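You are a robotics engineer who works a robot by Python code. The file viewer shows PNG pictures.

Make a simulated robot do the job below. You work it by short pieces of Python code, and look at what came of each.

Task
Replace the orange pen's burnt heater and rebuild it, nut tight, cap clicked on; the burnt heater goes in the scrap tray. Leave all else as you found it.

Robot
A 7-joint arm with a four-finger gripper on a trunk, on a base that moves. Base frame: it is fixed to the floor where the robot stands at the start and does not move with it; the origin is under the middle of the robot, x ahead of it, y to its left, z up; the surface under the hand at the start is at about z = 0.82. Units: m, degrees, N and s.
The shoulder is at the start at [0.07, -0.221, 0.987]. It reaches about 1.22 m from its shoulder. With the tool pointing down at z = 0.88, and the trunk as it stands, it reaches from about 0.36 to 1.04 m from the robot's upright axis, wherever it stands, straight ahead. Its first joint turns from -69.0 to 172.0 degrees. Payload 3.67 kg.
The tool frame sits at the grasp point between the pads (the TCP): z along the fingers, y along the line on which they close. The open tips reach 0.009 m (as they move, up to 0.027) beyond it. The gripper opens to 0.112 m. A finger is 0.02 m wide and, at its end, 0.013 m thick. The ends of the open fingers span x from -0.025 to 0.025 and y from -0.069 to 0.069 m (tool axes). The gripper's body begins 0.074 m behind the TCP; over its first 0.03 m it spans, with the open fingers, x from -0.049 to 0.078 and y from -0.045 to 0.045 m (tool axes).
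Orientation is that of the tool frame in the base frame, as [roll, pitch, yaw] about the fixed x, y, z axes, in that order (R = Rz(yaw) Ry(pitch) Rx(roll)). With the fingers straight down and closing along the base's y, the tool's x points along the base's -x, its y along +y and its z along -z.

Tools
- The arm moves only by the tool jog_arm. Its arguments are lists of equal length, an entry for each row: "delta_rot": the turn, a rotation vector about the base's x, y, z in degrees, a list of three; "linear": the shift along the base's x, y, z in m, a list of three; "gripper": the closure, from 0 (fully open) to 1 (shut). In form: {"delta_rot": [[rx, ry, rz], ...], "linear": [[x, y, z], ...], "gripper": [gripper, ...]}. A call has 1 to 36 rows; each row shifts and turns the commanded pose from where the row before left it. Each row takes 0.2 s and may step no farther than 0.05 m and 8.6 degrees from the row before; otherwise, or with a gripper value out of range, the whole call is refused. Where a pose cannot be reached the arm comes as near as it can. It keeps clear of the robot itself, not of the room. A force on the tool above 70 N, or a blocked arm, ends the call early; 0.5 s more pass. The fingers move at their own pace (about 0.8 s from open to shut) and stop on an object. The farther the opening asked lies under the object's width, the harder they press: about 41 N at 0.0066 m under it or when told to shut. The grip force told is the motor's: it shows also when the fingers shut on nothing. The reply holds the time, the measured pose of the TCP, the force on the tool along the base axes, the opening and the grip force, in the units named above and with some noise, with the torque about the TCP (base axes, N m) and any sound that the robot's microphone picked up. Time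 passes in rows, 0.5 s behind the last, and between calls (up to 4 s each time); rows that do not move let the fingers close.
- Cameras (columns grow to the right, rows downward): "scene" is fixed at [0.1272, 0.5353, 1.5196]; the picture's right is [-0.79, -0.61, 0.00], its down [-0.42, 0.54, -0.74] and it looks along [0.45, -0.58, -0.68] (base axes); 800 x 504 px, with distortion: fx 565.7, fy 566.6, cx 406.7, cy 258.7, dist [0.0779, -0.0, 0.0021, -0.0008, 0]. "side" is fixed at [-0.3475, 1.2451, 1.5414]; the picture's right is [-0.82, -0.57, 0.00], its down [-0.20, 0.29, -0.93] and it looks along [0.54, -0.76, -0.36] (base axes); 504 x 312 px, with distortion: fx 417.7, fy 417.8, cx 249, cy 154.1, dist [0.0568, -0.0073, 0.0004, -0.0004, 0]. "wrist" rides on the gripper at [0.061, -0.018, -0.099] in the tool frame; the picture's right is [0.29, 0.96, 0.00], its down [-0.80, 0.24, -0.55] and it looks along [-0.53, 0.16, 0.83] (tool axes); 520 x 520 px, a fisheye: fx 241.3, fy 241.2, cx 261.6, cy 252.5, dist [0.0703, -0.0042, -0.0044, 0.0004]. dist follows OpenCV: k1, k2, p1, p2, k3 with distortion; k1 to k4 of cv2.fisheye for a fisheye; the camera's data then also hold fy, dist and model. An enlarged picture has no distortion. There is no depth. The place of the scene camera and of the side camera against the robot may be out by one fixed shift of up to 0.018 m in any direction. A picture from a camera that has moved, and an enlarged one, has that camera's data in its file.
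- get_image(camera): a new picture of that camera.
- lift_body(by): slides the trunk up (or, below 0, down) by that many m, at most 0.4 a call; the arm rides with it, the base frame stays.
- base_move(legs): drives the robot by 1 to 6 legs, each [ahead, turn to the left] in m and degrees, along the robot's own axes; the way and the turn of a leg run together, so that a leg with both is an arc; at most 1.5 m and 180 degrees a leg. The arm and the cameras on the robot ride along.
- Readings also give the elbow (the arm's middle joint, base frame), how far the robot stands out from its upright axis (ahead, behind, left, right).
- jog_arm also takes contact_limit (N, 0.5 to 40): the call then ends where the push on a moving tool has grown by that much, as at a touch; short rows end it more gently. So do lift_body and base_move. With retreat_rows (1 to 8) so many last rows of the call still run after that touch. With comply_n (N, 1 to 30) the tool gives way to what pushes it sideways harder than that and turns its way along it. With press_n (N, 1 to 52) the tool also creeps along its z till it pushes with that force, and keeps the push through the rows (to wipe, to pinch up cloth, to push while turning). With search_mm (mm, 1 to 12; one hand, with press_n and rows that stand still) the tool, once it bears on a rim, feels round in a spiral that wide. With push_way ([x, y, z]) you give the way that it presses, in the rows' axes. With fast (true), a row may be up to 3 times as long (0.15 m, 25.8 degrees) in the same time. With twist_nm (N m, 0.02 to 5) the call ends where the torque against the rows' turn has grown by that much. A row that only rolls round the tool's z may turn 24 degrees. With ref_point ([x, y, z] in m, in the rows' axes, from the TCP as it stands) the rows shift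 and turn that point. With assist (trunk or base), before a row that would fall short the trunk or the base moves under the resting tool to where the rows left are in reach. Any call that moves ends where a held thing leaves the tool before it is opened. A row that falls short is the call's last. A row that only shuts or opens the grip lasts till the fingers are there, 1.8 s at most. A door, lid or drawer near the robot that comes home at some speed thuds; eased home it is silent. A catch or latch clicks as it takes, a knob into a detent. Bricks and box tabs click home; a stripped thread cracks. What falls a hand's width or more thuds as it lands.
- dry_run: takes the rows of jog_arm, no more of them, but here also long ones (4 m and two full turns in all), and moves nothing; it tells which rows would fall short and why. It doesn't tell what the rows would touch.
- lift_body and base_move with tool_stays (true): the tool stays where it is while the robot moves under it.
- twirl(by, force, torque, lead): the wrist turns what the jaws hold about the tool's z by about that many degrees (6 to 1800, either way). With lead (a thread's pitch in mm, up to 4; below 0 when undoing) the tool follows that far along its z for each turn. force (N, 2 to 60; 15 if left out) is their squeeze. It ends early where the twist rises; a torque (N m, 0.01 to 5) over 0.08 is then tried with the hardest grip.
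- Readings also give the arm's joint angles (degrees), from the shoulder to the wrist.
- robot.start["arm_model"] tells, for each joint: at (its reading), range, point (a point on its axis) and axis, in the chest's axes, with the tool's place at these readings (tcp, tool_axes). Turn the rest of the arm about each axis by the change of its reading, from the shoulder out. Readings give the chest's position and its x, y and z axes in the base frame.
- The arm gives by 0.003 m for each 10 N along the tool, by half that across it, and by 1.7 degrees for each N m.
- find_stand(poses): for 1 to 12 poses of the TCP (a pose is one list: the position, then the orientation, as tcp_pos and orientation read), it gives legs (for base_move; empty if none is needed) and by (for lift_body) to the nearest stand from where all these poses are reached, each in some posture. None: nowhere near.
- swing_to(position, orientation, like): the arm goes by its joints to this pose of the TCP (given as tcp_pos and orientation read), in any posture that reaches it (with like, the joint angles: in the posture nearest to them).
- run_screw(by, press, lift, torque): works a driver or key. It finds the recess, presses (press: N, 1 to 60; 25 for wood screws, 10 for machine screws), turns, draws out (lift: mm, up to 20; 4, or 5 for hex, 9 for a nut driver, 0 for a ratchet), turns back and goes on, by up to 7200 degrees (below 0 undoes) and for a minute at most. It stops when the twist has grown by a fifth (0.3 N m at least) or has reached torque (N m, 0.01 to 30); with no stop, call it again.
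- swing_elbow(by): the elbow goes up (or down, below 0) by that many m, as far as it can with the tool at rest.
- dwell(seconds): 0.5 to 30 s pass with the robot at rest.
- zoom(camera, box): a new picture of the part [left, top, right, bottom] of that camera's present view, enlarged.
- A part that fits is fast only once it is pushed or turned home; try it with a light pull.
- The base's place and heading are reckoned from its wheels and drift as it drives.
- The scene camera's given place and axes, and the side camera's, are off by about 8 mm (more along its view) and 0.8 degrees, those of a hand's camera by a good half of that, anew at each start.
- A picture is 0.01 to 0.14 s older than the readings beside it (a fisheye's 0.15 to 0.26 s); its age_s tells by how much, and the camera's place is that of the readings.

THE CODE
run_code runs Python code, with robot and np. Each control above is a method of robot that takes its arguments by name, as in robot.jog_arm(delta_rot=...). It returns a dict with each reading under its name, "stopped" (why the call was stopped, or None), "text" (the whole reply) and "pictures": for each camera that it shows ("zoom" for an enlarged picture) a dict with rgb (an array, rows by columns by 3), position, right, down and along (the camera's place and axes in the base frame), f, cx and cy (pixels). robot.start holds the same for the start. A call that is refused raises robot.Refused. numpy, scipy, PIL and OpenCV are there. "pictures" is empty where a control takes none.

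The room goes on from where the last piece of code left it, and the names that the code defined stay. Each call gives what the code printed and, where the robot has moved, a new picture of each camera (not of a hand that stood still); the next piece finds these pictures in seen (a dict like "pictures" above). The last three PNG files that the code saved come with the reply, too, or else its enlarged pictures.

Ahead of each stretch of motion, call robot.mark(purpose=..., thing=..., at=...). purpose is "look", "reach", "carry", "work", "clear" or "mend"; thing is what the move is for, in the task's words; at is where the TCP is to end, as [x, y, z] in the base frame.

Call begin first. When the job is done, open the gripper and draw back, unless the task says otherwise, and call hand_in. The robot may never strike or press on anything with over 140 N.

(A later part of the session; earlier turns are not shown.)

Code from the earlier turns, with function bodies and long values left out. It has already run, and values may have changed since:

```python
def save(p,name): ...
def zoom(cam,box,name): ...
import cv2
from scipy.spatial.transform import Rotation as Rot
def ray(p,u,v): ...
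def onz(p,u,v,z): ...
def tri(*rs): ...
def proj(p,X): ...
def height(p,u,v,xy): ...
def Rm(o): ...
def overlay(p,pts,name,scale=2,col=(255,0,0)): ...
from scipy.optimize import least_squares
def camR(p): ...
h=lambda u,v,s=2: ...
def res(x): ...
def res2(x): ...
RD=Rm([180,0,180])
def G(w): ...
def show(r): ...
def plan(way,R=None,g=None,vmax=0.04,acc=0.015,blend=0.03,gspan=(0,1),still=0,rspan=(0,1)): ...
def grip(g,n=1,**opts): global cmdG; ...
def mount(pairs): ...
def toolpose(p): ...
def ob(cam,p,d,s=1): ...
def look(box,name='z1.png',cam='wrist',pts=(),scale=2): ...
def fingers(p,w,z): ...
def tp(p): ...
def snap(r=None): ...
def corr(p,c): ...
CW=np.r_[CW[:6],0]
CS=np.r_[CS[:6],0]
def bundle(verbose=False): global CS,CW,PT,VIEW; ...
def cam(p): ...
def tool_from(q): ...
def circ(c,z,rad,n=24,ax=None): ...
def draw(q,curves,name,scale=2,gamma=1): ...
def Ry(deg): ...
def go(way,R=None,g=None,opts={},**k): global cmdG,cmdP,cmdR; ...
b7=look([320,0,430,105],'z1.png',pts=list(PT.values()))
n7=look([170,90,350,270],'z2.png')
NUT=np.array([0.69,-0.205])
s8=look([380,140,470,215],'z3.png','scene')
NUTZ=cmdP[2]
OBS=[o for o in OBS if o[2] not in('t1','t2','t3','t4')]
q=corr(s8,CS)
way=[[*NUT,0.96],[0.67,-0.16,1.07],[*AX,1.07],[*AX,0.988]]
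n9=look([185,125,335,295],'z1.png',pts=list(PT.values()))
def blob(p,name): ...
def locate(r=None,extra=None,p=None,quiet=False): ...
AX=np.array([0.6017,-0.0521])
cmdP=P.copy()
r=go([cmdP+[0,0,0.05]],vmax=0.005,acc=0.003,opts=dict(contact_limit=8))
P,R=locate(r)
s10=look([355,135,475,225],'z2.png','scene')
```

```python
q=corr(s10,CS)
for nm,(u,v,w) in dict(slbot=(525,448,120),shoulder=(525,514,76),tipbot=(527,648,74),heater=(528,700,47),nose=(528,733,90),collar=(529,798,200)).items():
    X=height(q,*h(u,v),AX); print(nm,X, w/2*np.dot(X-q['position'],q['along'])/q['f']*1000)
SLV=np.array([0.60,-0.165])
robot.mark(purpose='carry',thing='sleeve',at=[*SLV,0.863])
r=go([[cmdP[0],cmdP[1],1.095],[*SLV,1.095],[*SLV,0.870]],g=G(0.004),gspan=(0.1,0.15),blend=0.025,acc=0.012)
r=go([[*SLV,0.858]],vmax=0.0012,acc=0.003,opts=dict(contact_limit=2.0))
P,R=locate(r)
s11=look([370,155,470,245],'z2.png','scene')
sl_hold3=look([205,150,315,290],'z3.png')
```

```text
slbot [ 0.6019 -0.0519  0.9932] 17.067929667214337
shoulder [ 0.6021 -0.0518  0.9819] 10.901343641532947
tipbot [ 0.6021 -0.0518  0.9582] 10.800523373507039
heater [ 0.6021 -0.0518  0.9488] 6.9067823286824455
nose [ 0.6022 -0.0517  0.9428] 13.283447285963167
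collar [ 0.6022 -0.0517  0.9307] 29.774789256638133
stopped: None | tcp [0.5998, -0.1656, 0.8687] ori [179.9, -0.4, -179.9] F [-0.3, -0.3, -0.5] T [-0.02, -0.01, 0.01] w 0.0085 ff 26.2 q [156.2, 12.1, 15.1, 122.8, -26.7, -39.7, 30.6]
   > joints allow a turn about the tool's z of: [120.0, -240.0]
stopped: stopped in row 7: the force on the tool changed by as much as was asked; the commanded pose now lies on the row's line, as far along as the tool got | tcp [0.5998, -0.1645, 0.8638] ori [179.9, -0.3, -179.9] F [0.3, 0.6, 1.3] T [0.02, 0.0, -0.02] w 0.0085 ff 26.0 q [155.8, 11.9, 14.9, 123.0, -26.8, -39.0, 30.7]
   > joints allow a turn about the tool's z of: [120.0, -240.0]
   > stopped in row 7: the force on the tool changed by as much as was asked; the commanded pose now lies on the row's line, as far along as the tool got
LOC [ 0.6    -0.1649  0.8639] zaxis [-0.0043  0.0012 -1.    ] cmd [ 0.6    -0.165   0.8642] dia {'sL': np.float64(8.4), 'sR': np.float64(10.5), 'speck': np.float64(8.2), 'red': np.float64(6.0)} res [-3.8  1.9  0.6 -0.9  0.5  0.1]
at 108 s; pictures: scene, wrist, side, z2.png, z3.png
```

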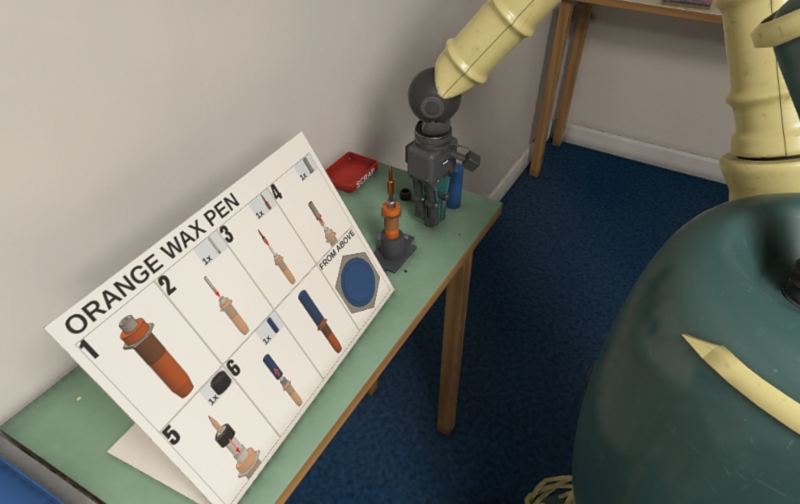

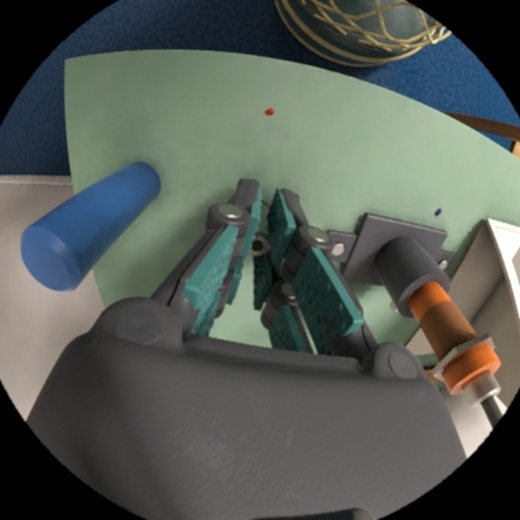

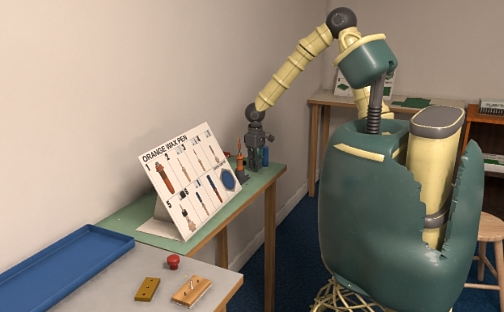

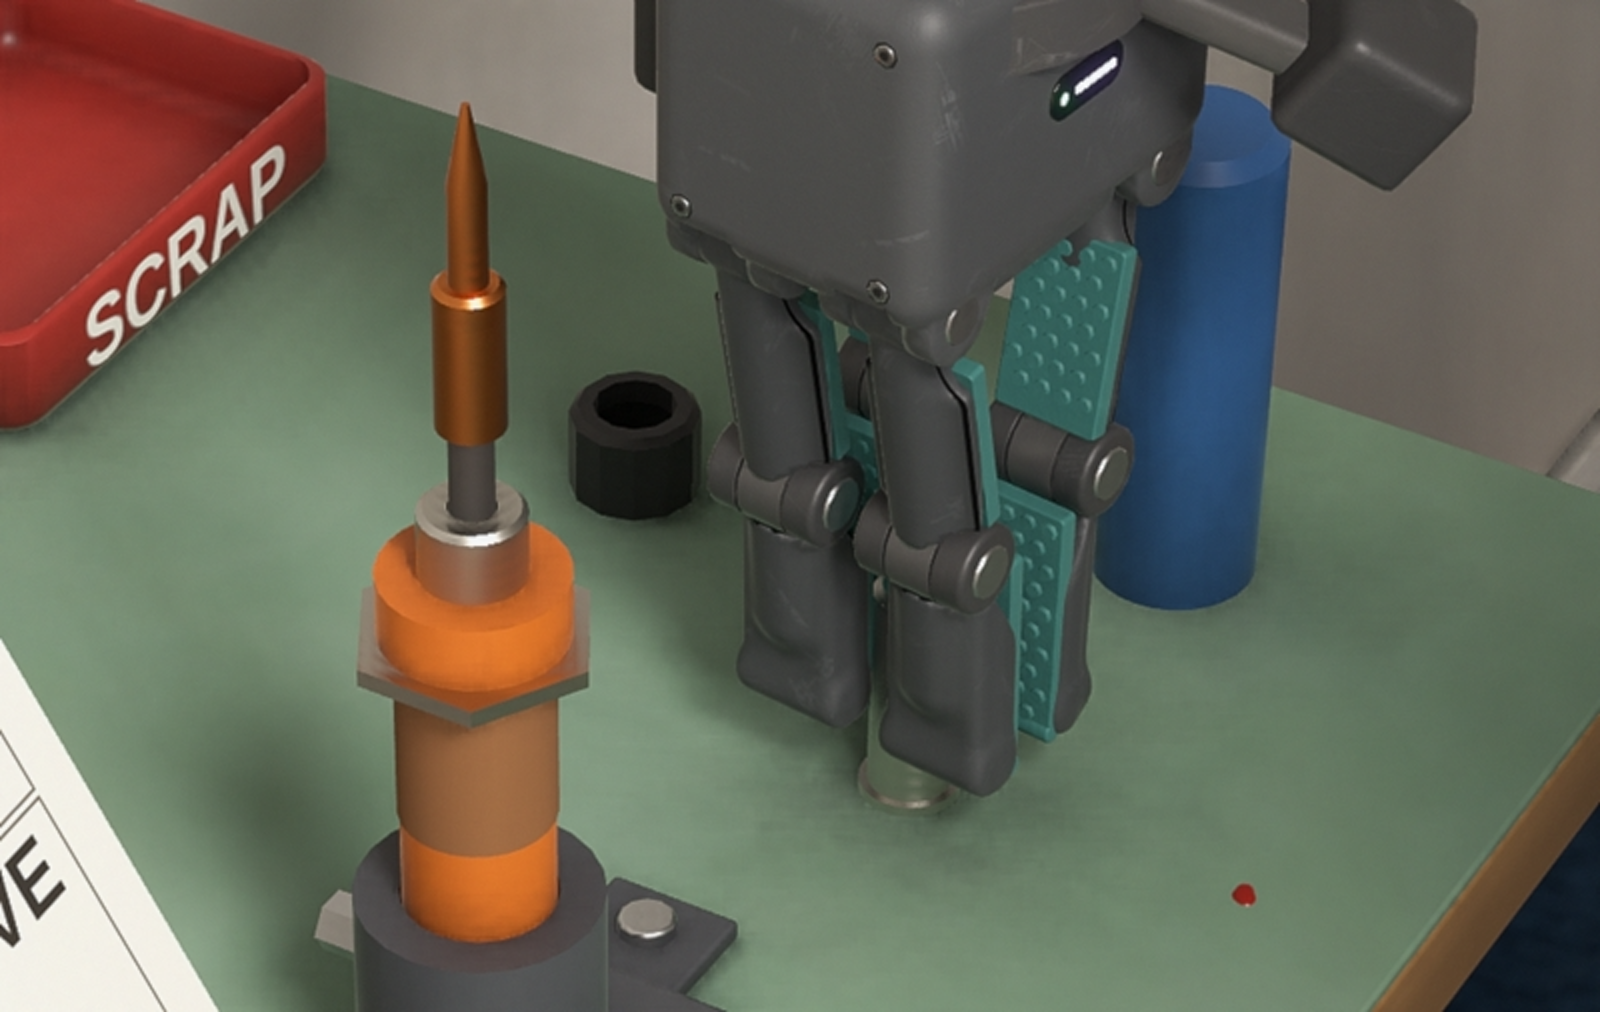

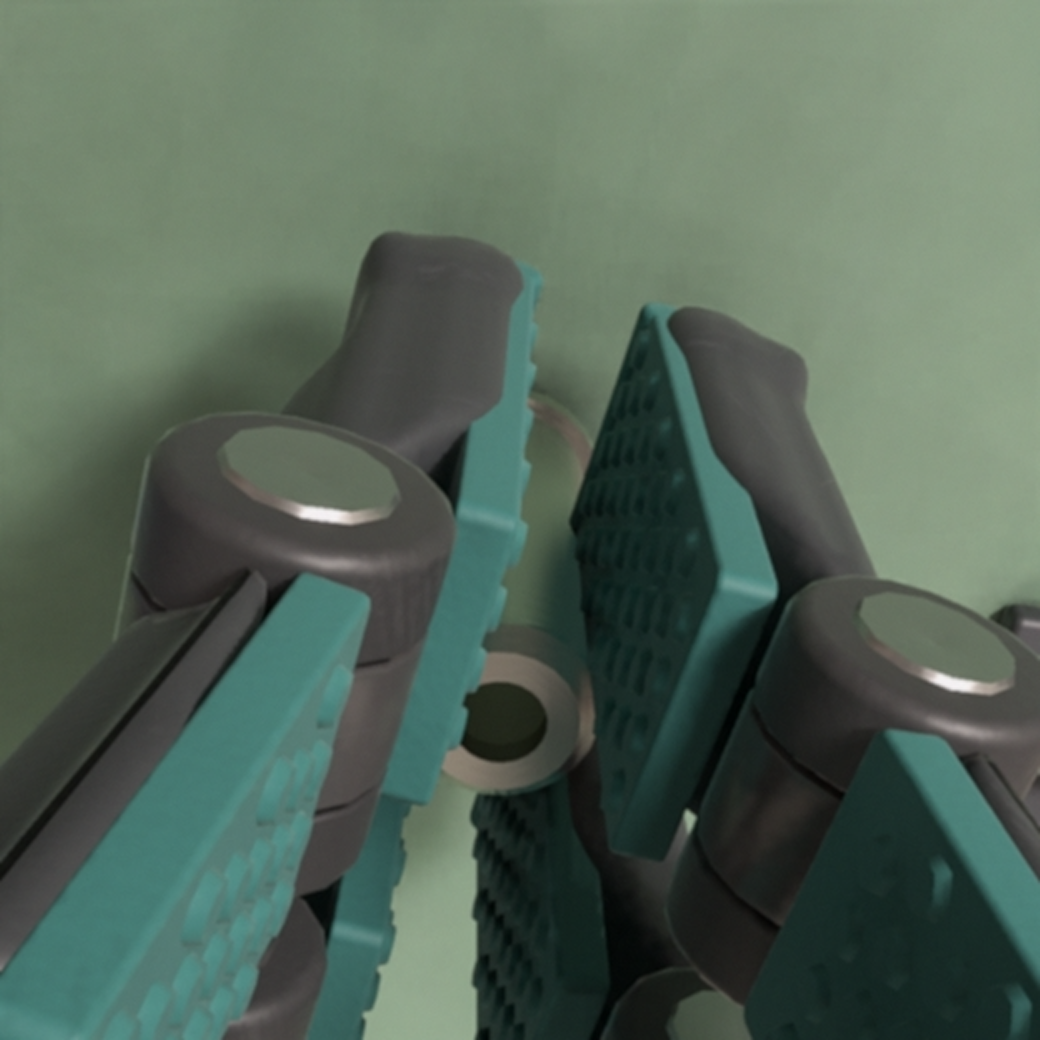

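```python
SLVP=P.copy(); SLVcmd=cmdP.copy()
robot.mark(purpose='clear',thing='sleeve',at=cmdP.tolist())
r=grip([G(0.0085),G(0.013),G(0.019),G(0.024)])
print('sleeve top',); sl_rel=look([205,150,315,290],'z3.png')
OFF=0.015
TG=np.array([AX[0]+OFF,AX[1],0.9945])
robot.mark(purpose='reach',thing='tip',at=TG.tolist())
r=go([[*SLV,1.065],[TG[0],TG[1],1.065],TG],g=G(0.022),gspan=(.4,.5),blend=0.022,acc=0.012)
P,R=locate(r)
n12=look([200,130,320,270],'z1.png',pts=list(PT.values()))
s12=look([370,155,470,245],'z2.png','scene')
```

```text
stopped: None | tcp [0.5997, -0.1661, 0.865] ori [179.9, -0.3, -179.9] F [-0.6, 0.4, 0.2] T [-0.03, 0.03, -0.04] w 0.024 ff 0.0 q [155.8, 11.8, 15.0, 123.1, -26.8, -39.1, 30.7]
   > mean force: [-0.15, 0.06, 0.29]
   > joints allow a turn about the tool's z of: [120.0, -240.0]
sleeve top
stopped: None | tcp [0.6167, -0.0522, 0.995] ori [-180.0, -0.4, 180.0] F [-0.5, -0.6, -0.5] T [0.01, 0.02, 0.01] w 0.0216 ff 0.0 q [161.3, 6.5, 25.5, 112.5, -16.6, -54.4, 32.6]
   > joints allow a turn about the tool's z of: [80.0, -250.0]
LOC [ 0.617  -0.0516  0.9951] zaxis [-0.0049  0.0018 -1.    ] cmd [ 0.6167 -0.0521  0.9945] dia {'sL': np.float64(10.6), 'sR': np.float64(10.0), 'speck': np.float64(8.0), 'red': np.float64(7.4)} res [ 0.4  0.2 -1.5  0.4  0.7 -0.6  0.9  0.4]
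at 112 s; pictures: scene, wrist, side, z3.png, z1.png, z2.png
```

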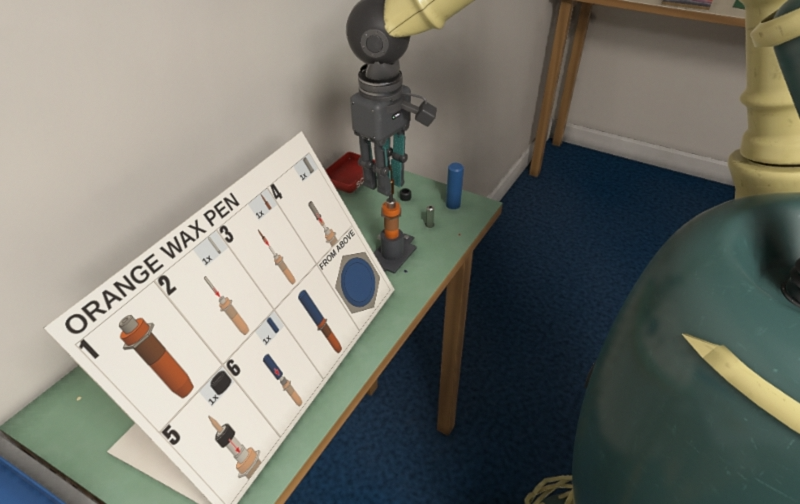

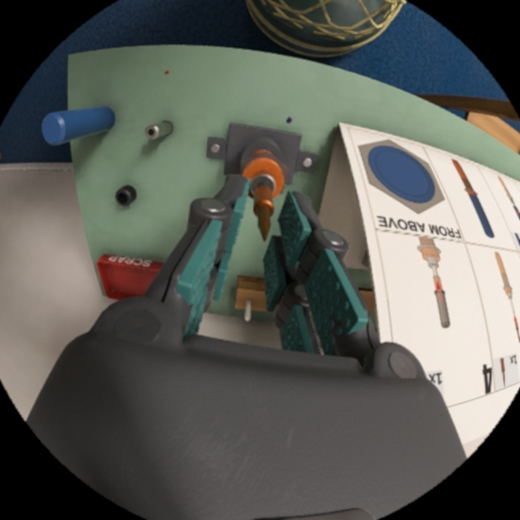

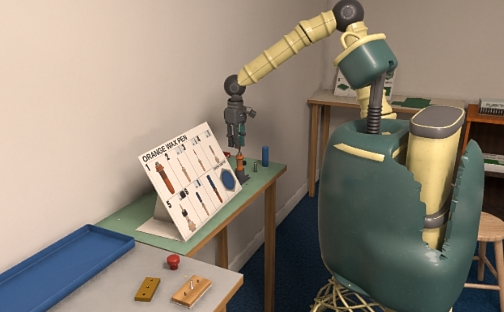

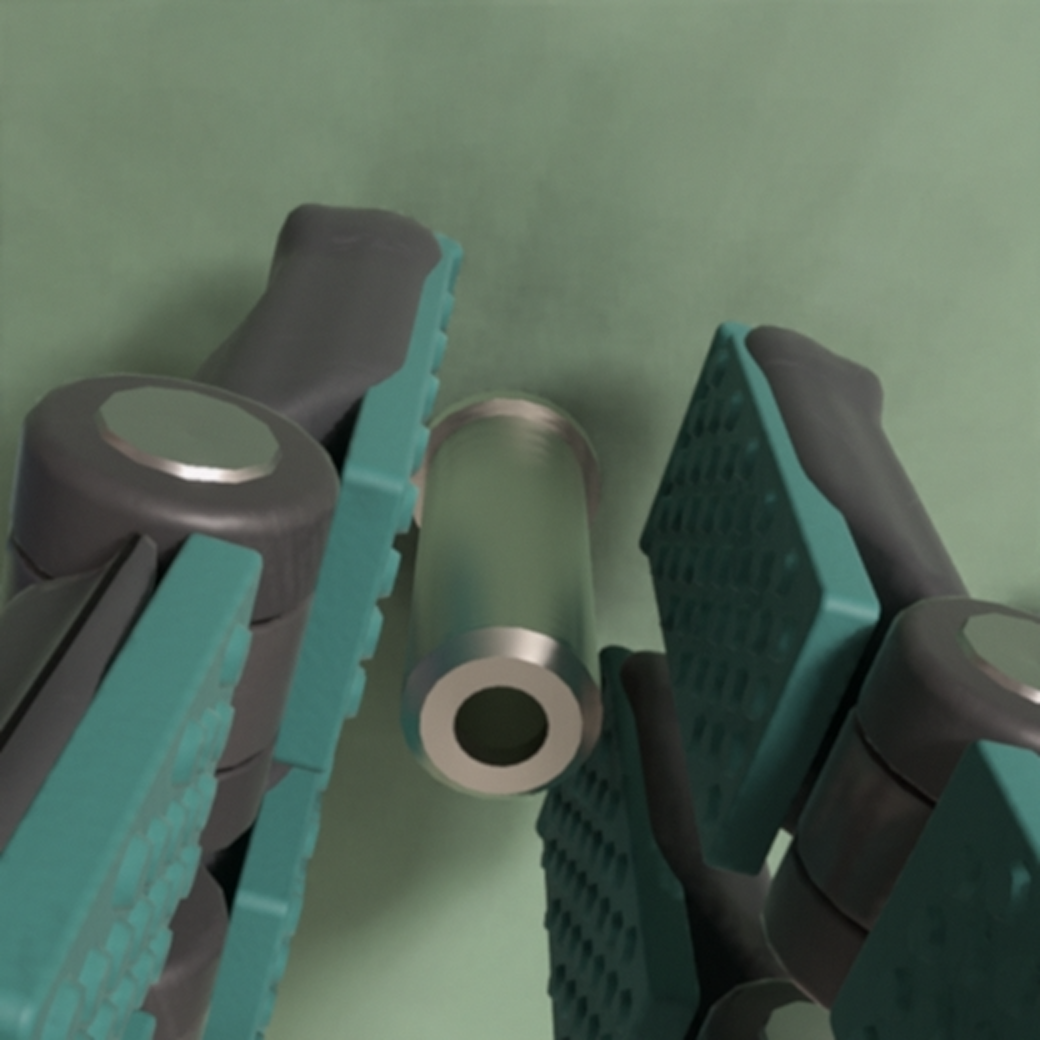

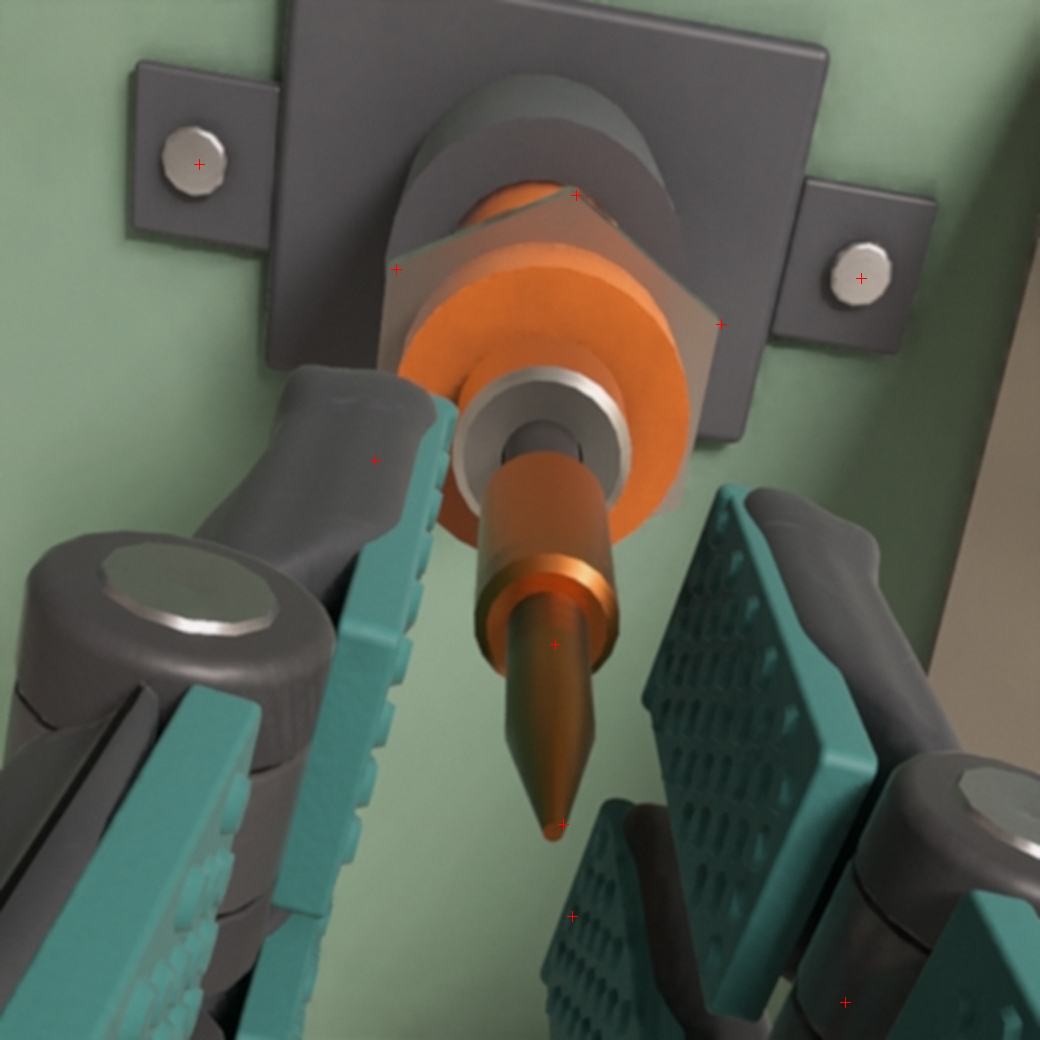

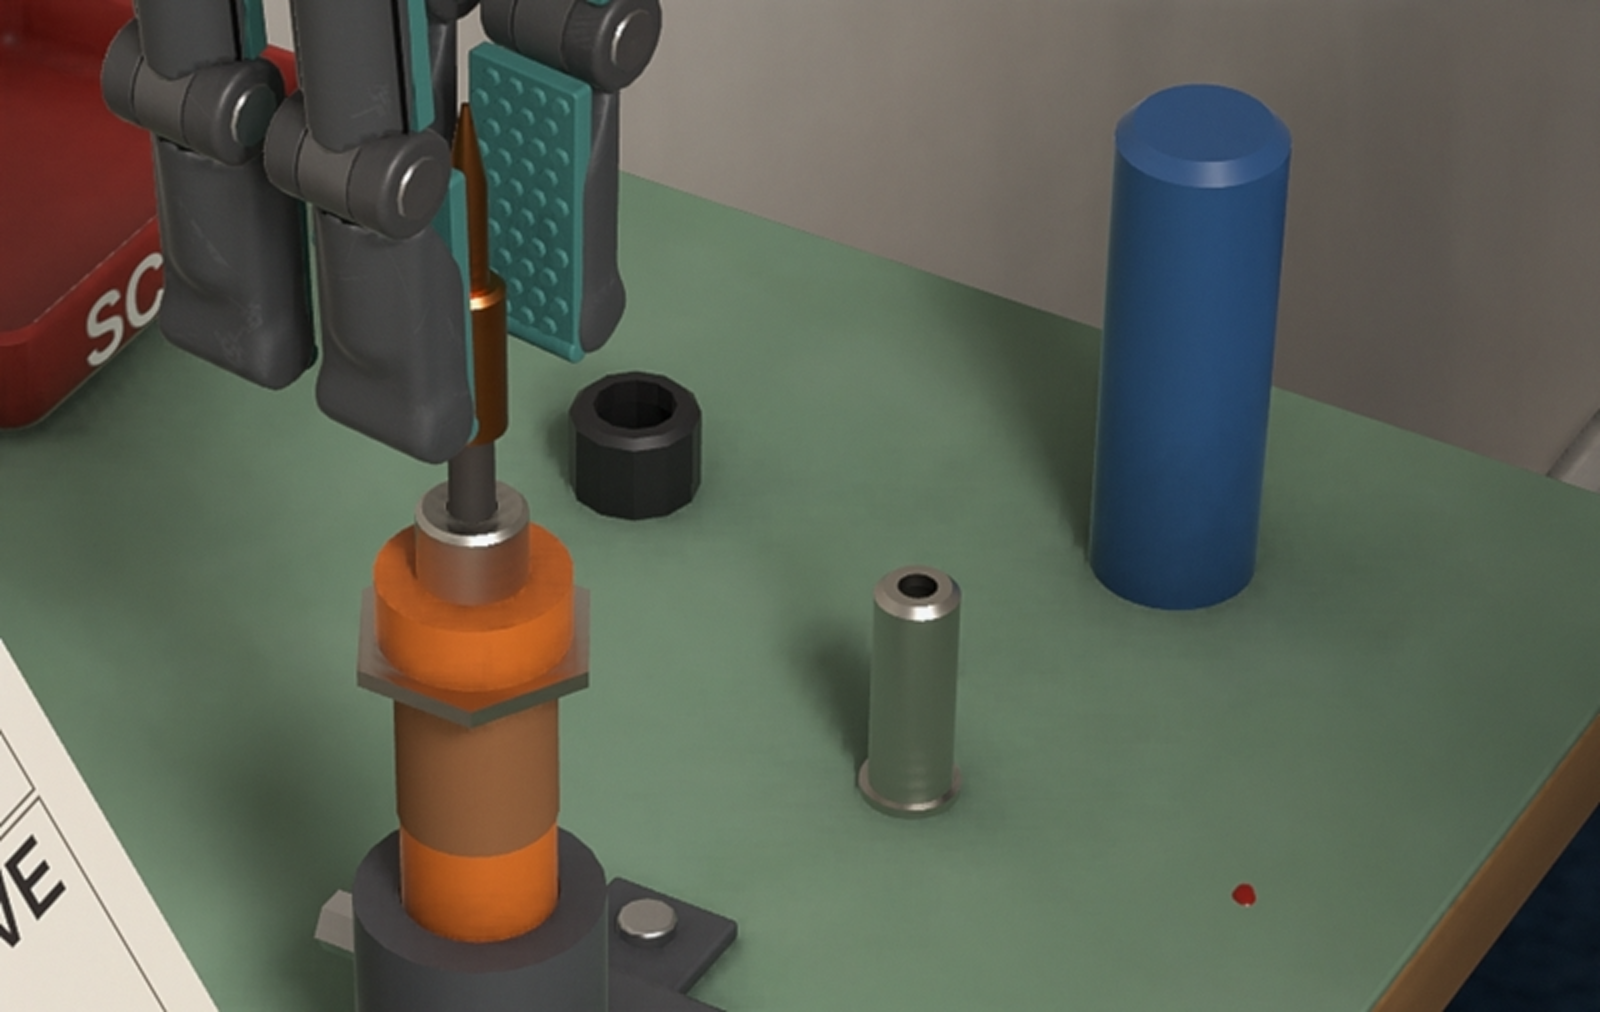

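```python
print('tip',onz(cam(n12),*h(554,832),1.0124))
cmdP=P.copy(); cmdR=Rot.from_rotvec([0.0015,0.004,0]).as_matrix()@RD; print(cmdR[:,2])
robot.mark(purpose='reach',thing='tip',at=TG.tolist())
r=go([[TG[0],-0.0522,0.9942]],R=RD,g=G(0.014))
r=grip([G(0.0105),G(0.0065)])
P,R=locate(r); TPP=P.copy()
BOX=[220,150,310,250]
tip_hold=look(BOX,'z1.png')
robot.mark(purpose='carry',thing='tip',at=[TG[0],TG[1],1.022])
r=go([cmdP+[0,0,0.028]],vmax=0.004,acc=0.002,opts=dict(contact_limit=10))
P,R=locate(r); TPP2=P.copy()
SB=[350,150,430,230]
s13=look(SB,'z2.png','scene')
tip_hold2=look(BOX,'z3.png')
```

```text
tip [ 0.6023 -0.0523  1.0124]
[-0.004   0.0015 -1.    ]
stopped: None | tcp [0.6169, -0.0526, 0.9948] ori [-180.0, -0.4, 180.0] F [0.4, 1.0, -0.3] T [0.0, 0.03, 0.0] w 0.014 ff 0.1 q [161.3, 6.5, 25.5, 112.5, -16.6, -54.4, 32.6]
   > joints allow a turn about the tool's z of: [80.0, -250.0]
stopped: None | tcp [0.6166, -0.0523, 0.9945] ori [-179.9, -0.3, -180.0] F [-0.1, -0.4, -0.7] T [-0.01, 0.01, 0.0] w 0.0105 ff 21.0 q [161.4, 6.2, 25.5, 112.6, -16.7, -54.2, 32.7]
   > mean force: [0.01, 0.13, 0.33]
   > joints allow a turn about the tool's z of: [80.0, -250.0]
LOC [ 0.6165 -0.0523  0.9938] zaxis [ 0.0002 -0.0023 -1.    ] cmd [ 0.6167 -0.0522  0.9942] dia {'sL': np.float64(10.7), 'sR': np.float64(10.1), 'speck': np.float64(8.0), 'red': np.float64(7.5)} res [ 0.4  0.4 -2.3 -0.   0.1 -0.4  1.   0.7]
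stopped: None | tcp [0.6159, -0.0527, 1.021] ori [-179.9, -0.3, -180.0] F [0.0, 0.4, -0.1] T [-0.04, 0.0, 0.01] w 0.0105 ff 21.3 q [163.0, 6.8, 25.8, 111.1, -16.0, -57.4, 32.1]
   > joints allow a turn about the tool's z of: [80.0, -250.0]
LOC [ 0.6162 -0.0528  1.0205] zaxis [-0.     -0.0025 -1.    ] cmd [ 0.6167 -0.0522  1.0222] dia {'sL': np.float64(10.7), 'sR': np.float64(10.1), 'speck': np.float64(8.0), 'red': np.float64(7.2)} res [ 0.2 -0.1 -1.2  0.1  0.5 -0.5  0.9  0.6]
at 116 s; pictures: scene, wrist, side, z1.png, z2.png, z3.png
```

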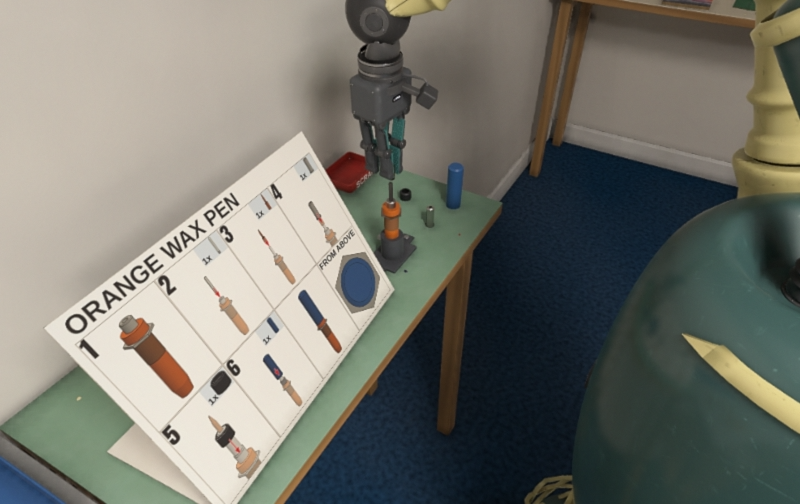

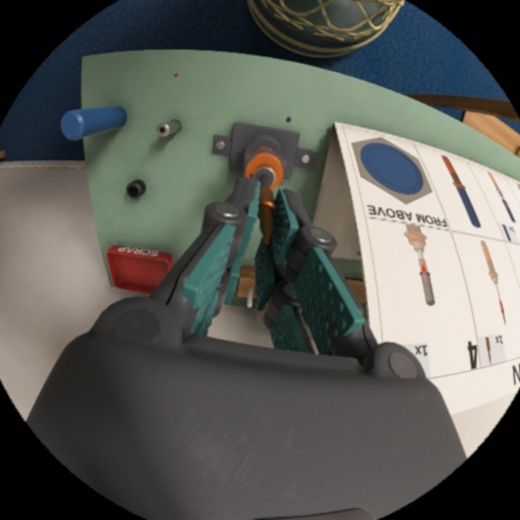

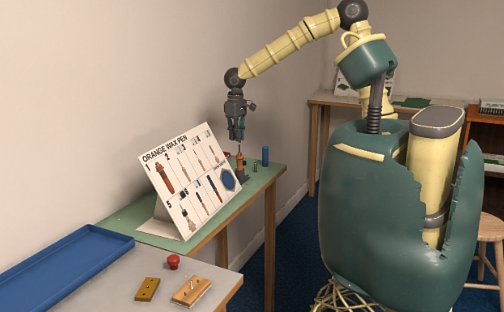

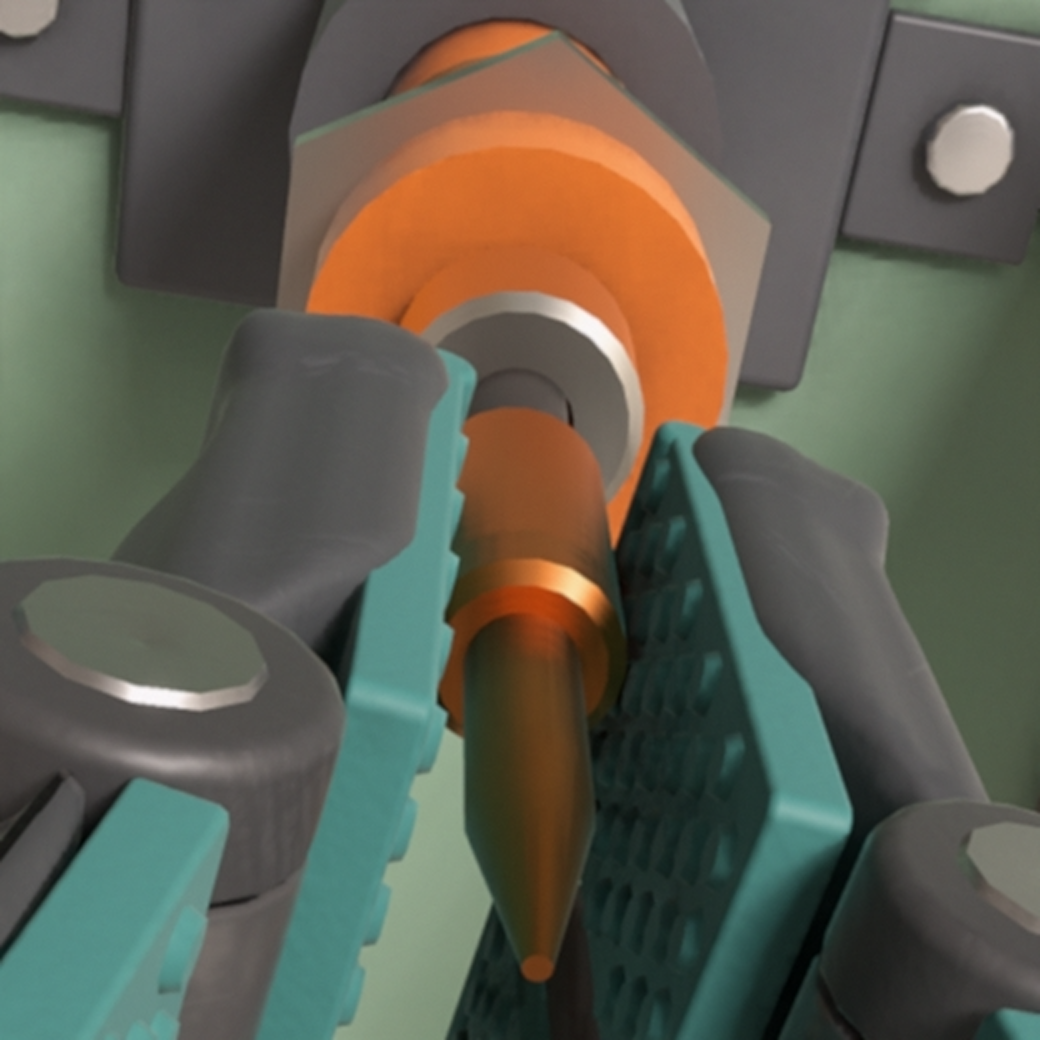

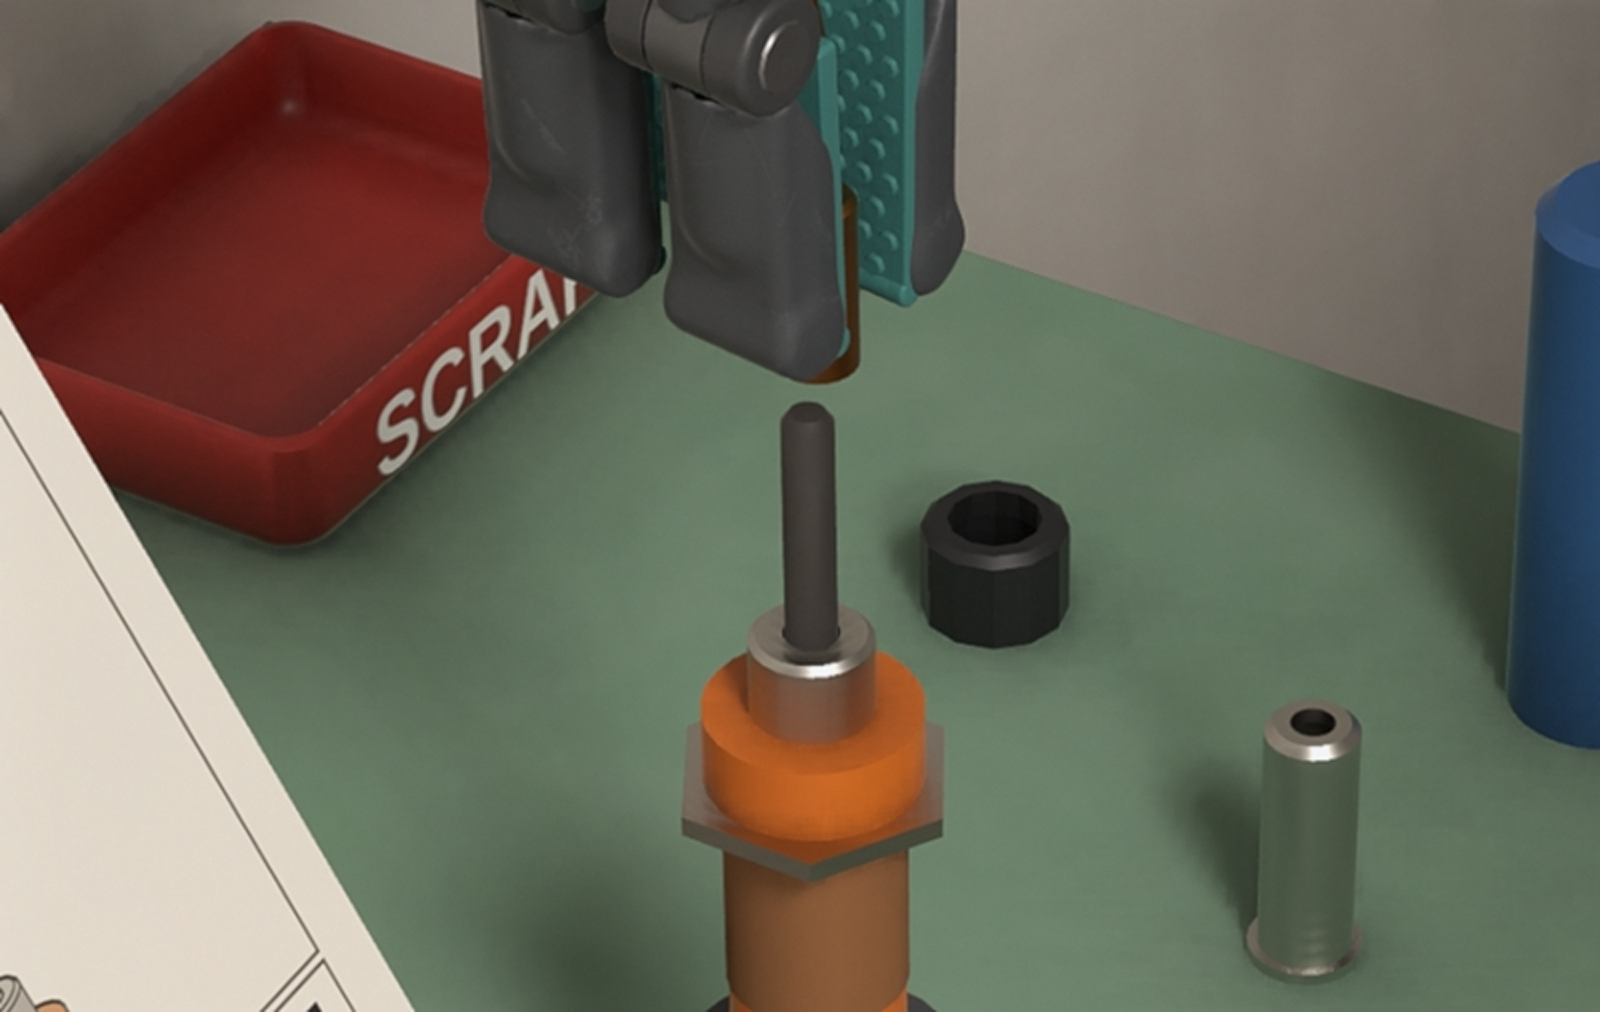

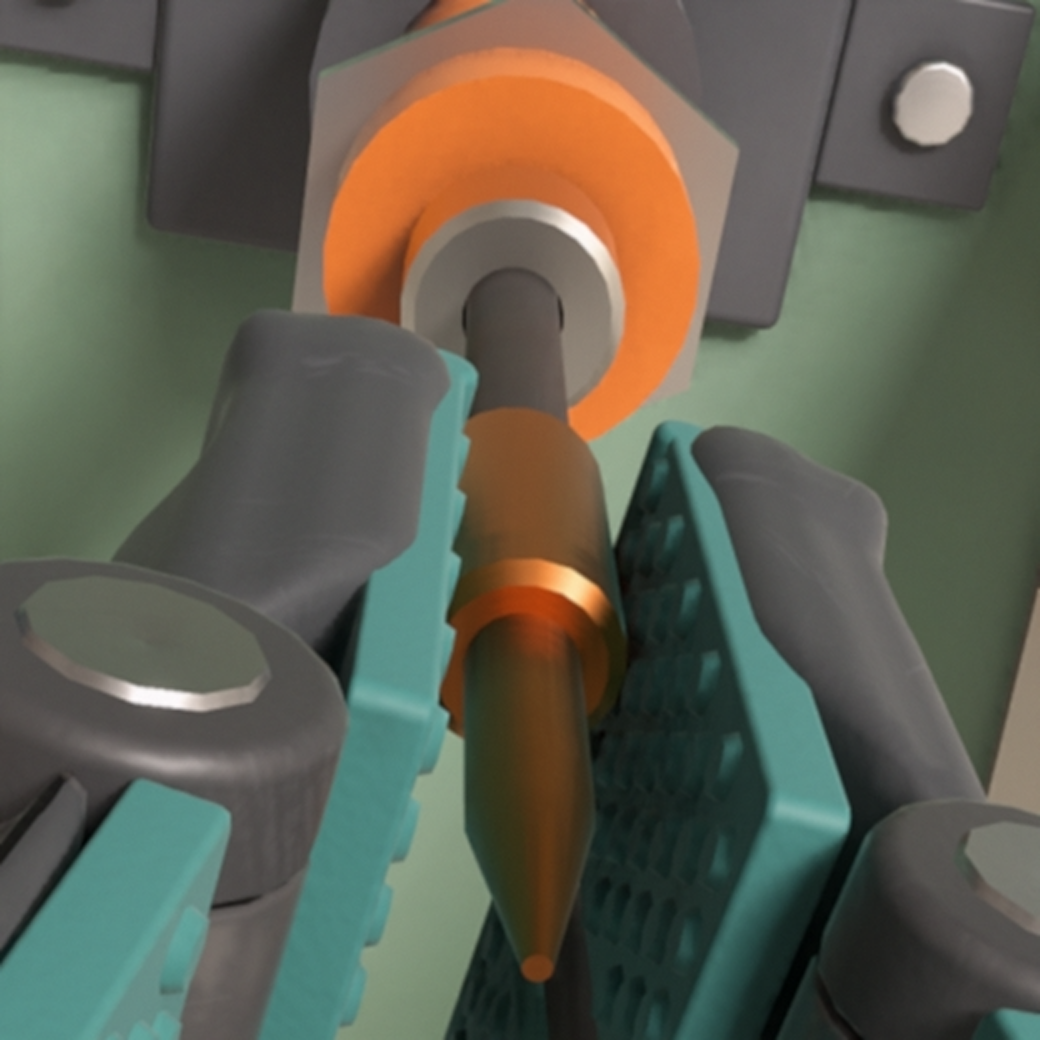

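```python
q=corr(s13,CS)
for nm,(u,v,w) in dict(htop=(807,412,34),nose=(811,634,56)).items():
    X=height(q,*h(u,v),AX); print(nm,X, w/2*np.dot(X-q['position'],q['along'])/q['f']*1000)
TIP=np.array([0.712,-0.115])
robot.mark(purpose='carry',thing='tip',at=[*TIP,0.8555])
r=go([[cmdP[0],cmdP[1],1.04],[*TIP,1.03],[*TIP,0.862]],blend=0.03,acc=0.012)
r=go([[*TIP,0.851]],vmax=0.001,acc=0.003,opts=dict(contact_limit=2.0))
P,R=locate(r)
s14=look([340,165,420,245],'z2.png','scene')
tip_hold3=look(BOX,'z3.png')
```

```text
htop [ 0.6022 -0.0517  0.9783] 4.350997642822331
nose [ 0.6022 -0.0517  0.9429] 7.353614117105125
stopped: None | tcp [0.712, -0.1141, 0.8617] ori [-179.9, -0.3, -180.0] F [0.3, 0.3, 0.2] T [-0.03, 0.02, -0.04] w 0.0105 ff 21.1 q [146.5, 6.8, 18.3, 106.5, -22.6, -45.1, 28.3]
   > joints allow a turn about the tool's z of: [100.0, -230.0]
stopped: stopped in row 9: the force on the tool changed by as much as was asked; the commanded pose now lies on the row's line, as far along as the tool got | tcp [0.7111, -0.1146, 0.8561] ori [-179.9, -0.3, -180.0] F [-0.3, 0.1, 1.1] T [0.03, 0.03, -0.01] w 0.0105 ff 21.2 q [146.0, 6.7, 18.1, 106.6, -22.6, -44.5, 28.3]
   > joints allow a turn about the tool's z of: [100.0, -230.0]
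   > stopped in row 9: the force on the tool changed by as much as was asked; the commanded pose now lies on the row's line, as far along as the tool got
LOC [ 0.7121 -0.1147  0.8557] zaxis [-0.0004 -0.0015 -1.    ] cmd [ 0.712  -0.115   0.8554] dia {'sL': np.float64(13.9)} res []
at 120 s; pictures: scene, wrist, side, z2.png, z3.png
```

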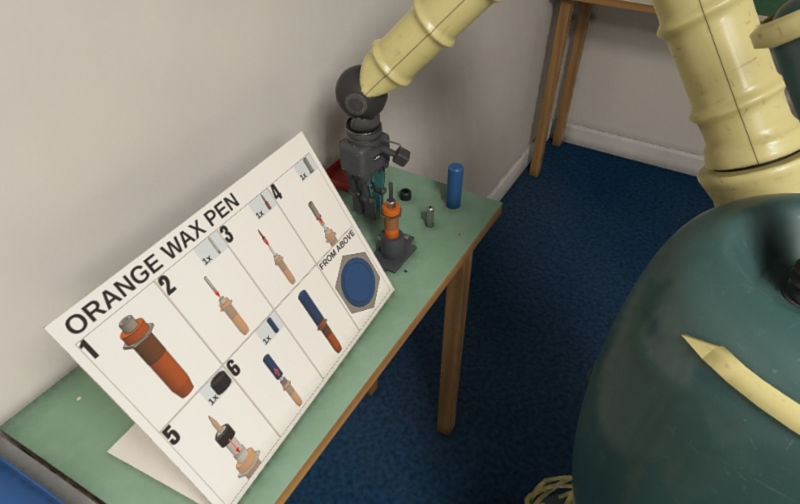

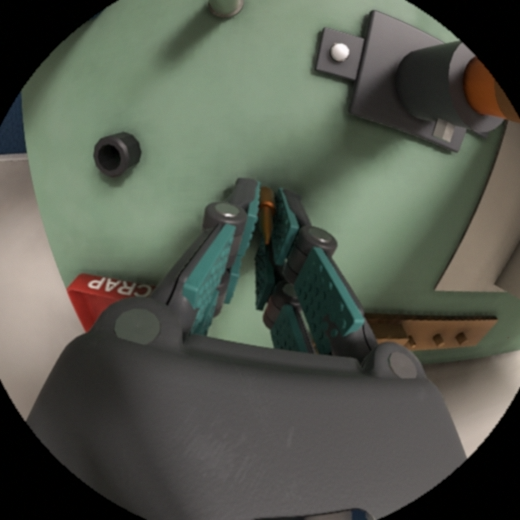

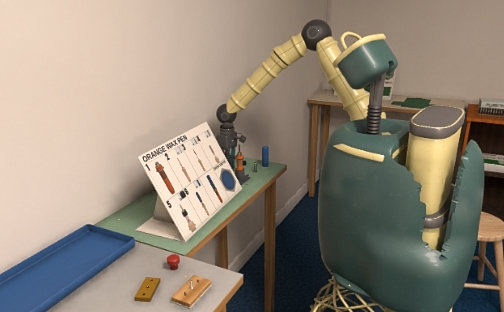

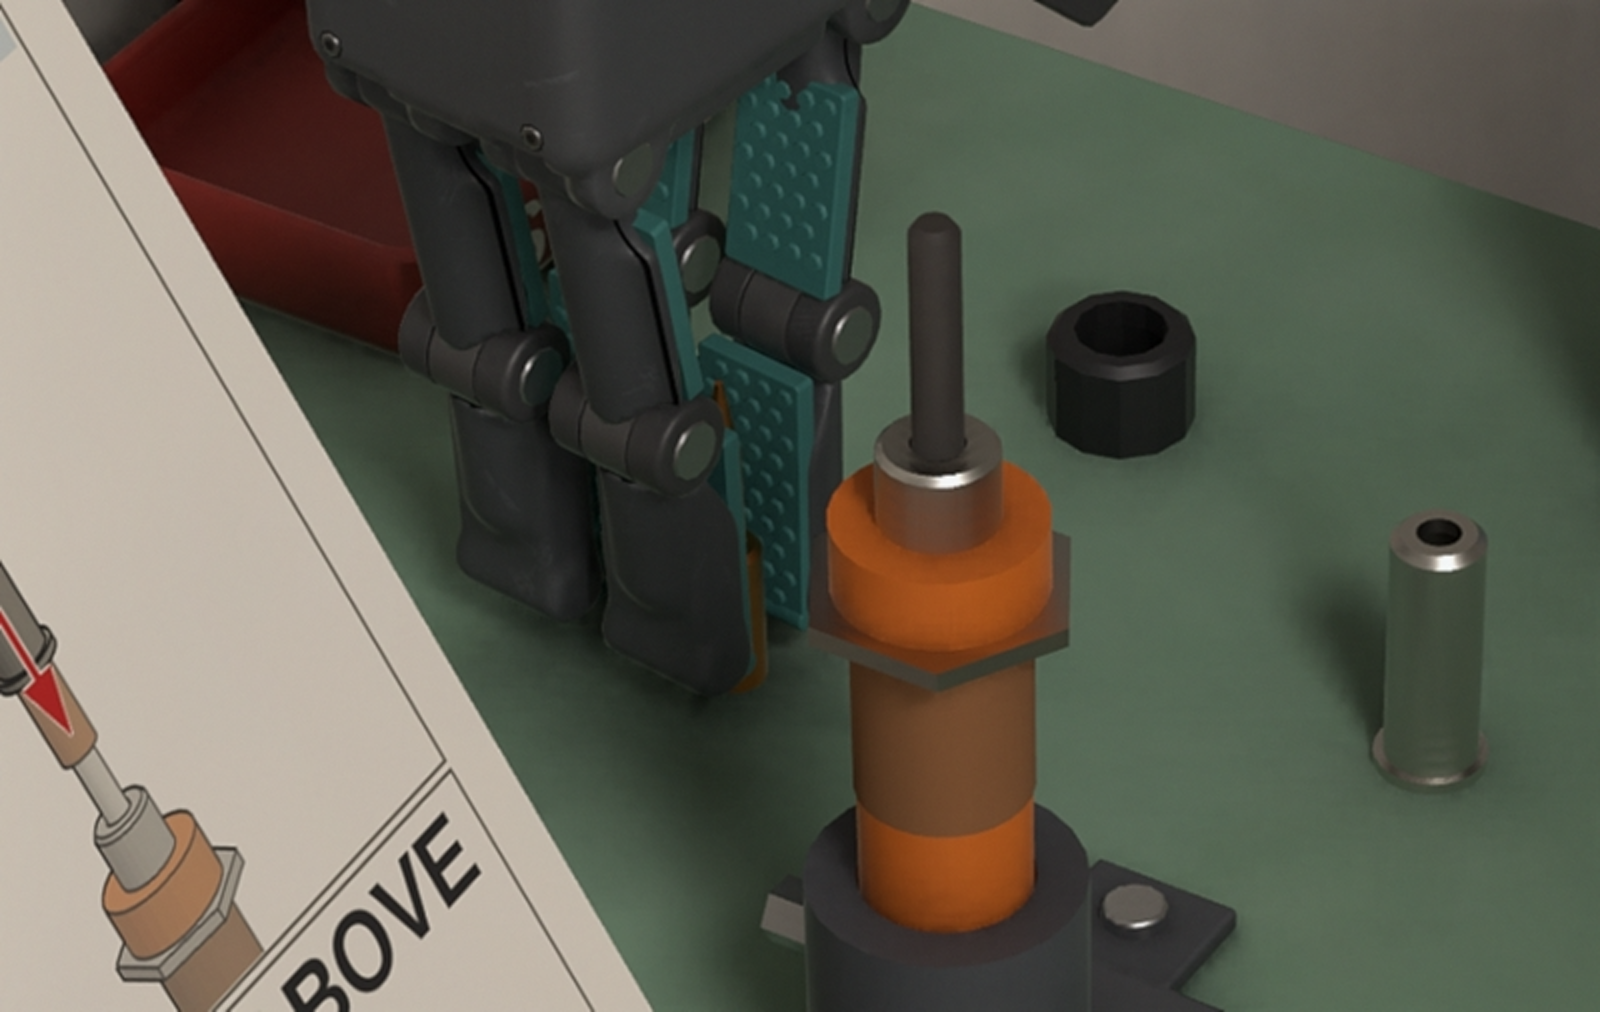

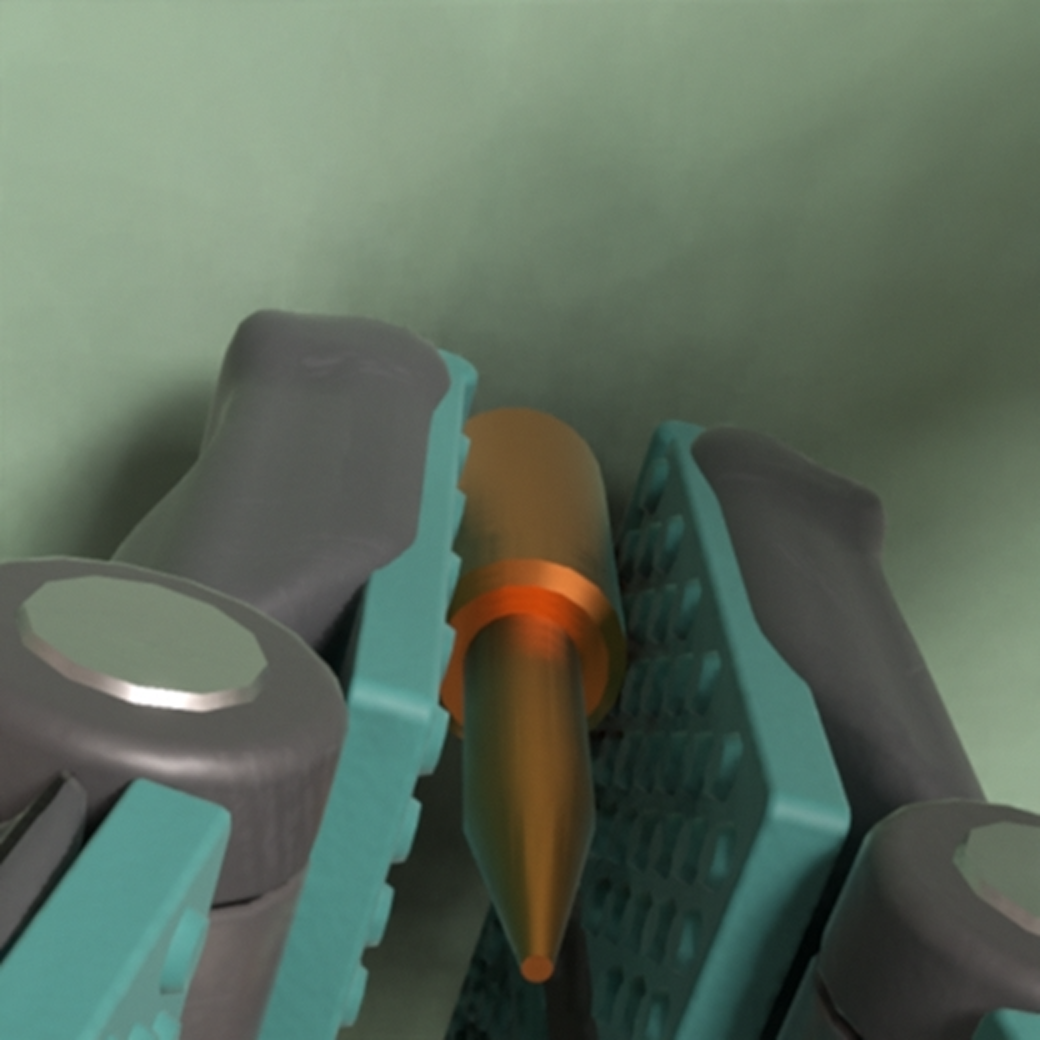

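```python
TIPP=P.copy(); TIPcmd=cmdP.copy(); V14=dict(seen)
robot.mark(purpose='clear',thing='tip',at=cmdP.tolist())
r=grip([G(0.0125),G(0.0165),G(0.022)])
tip_rel=look(BOX,'z3.png')
```

```text
stopped: None | tcp [0.711, -0.1145, 0.856] ori [-179.9, -0.3, -180.0] F [0.6, 1.1, 0.2] T [0.01, -0.01, 0.02] w 0.0226 ff 0.1 q [146.0, 6.7, 18.1, 106.6, -22.6, -44.5, 28.2]
   > mean force: [0.05, -0.11, 0.03]
   > joints allow a turn about the tool's z of: [100.0, -230.0]
at 121 s; pictures: scene, wrist, side, z3.png
```

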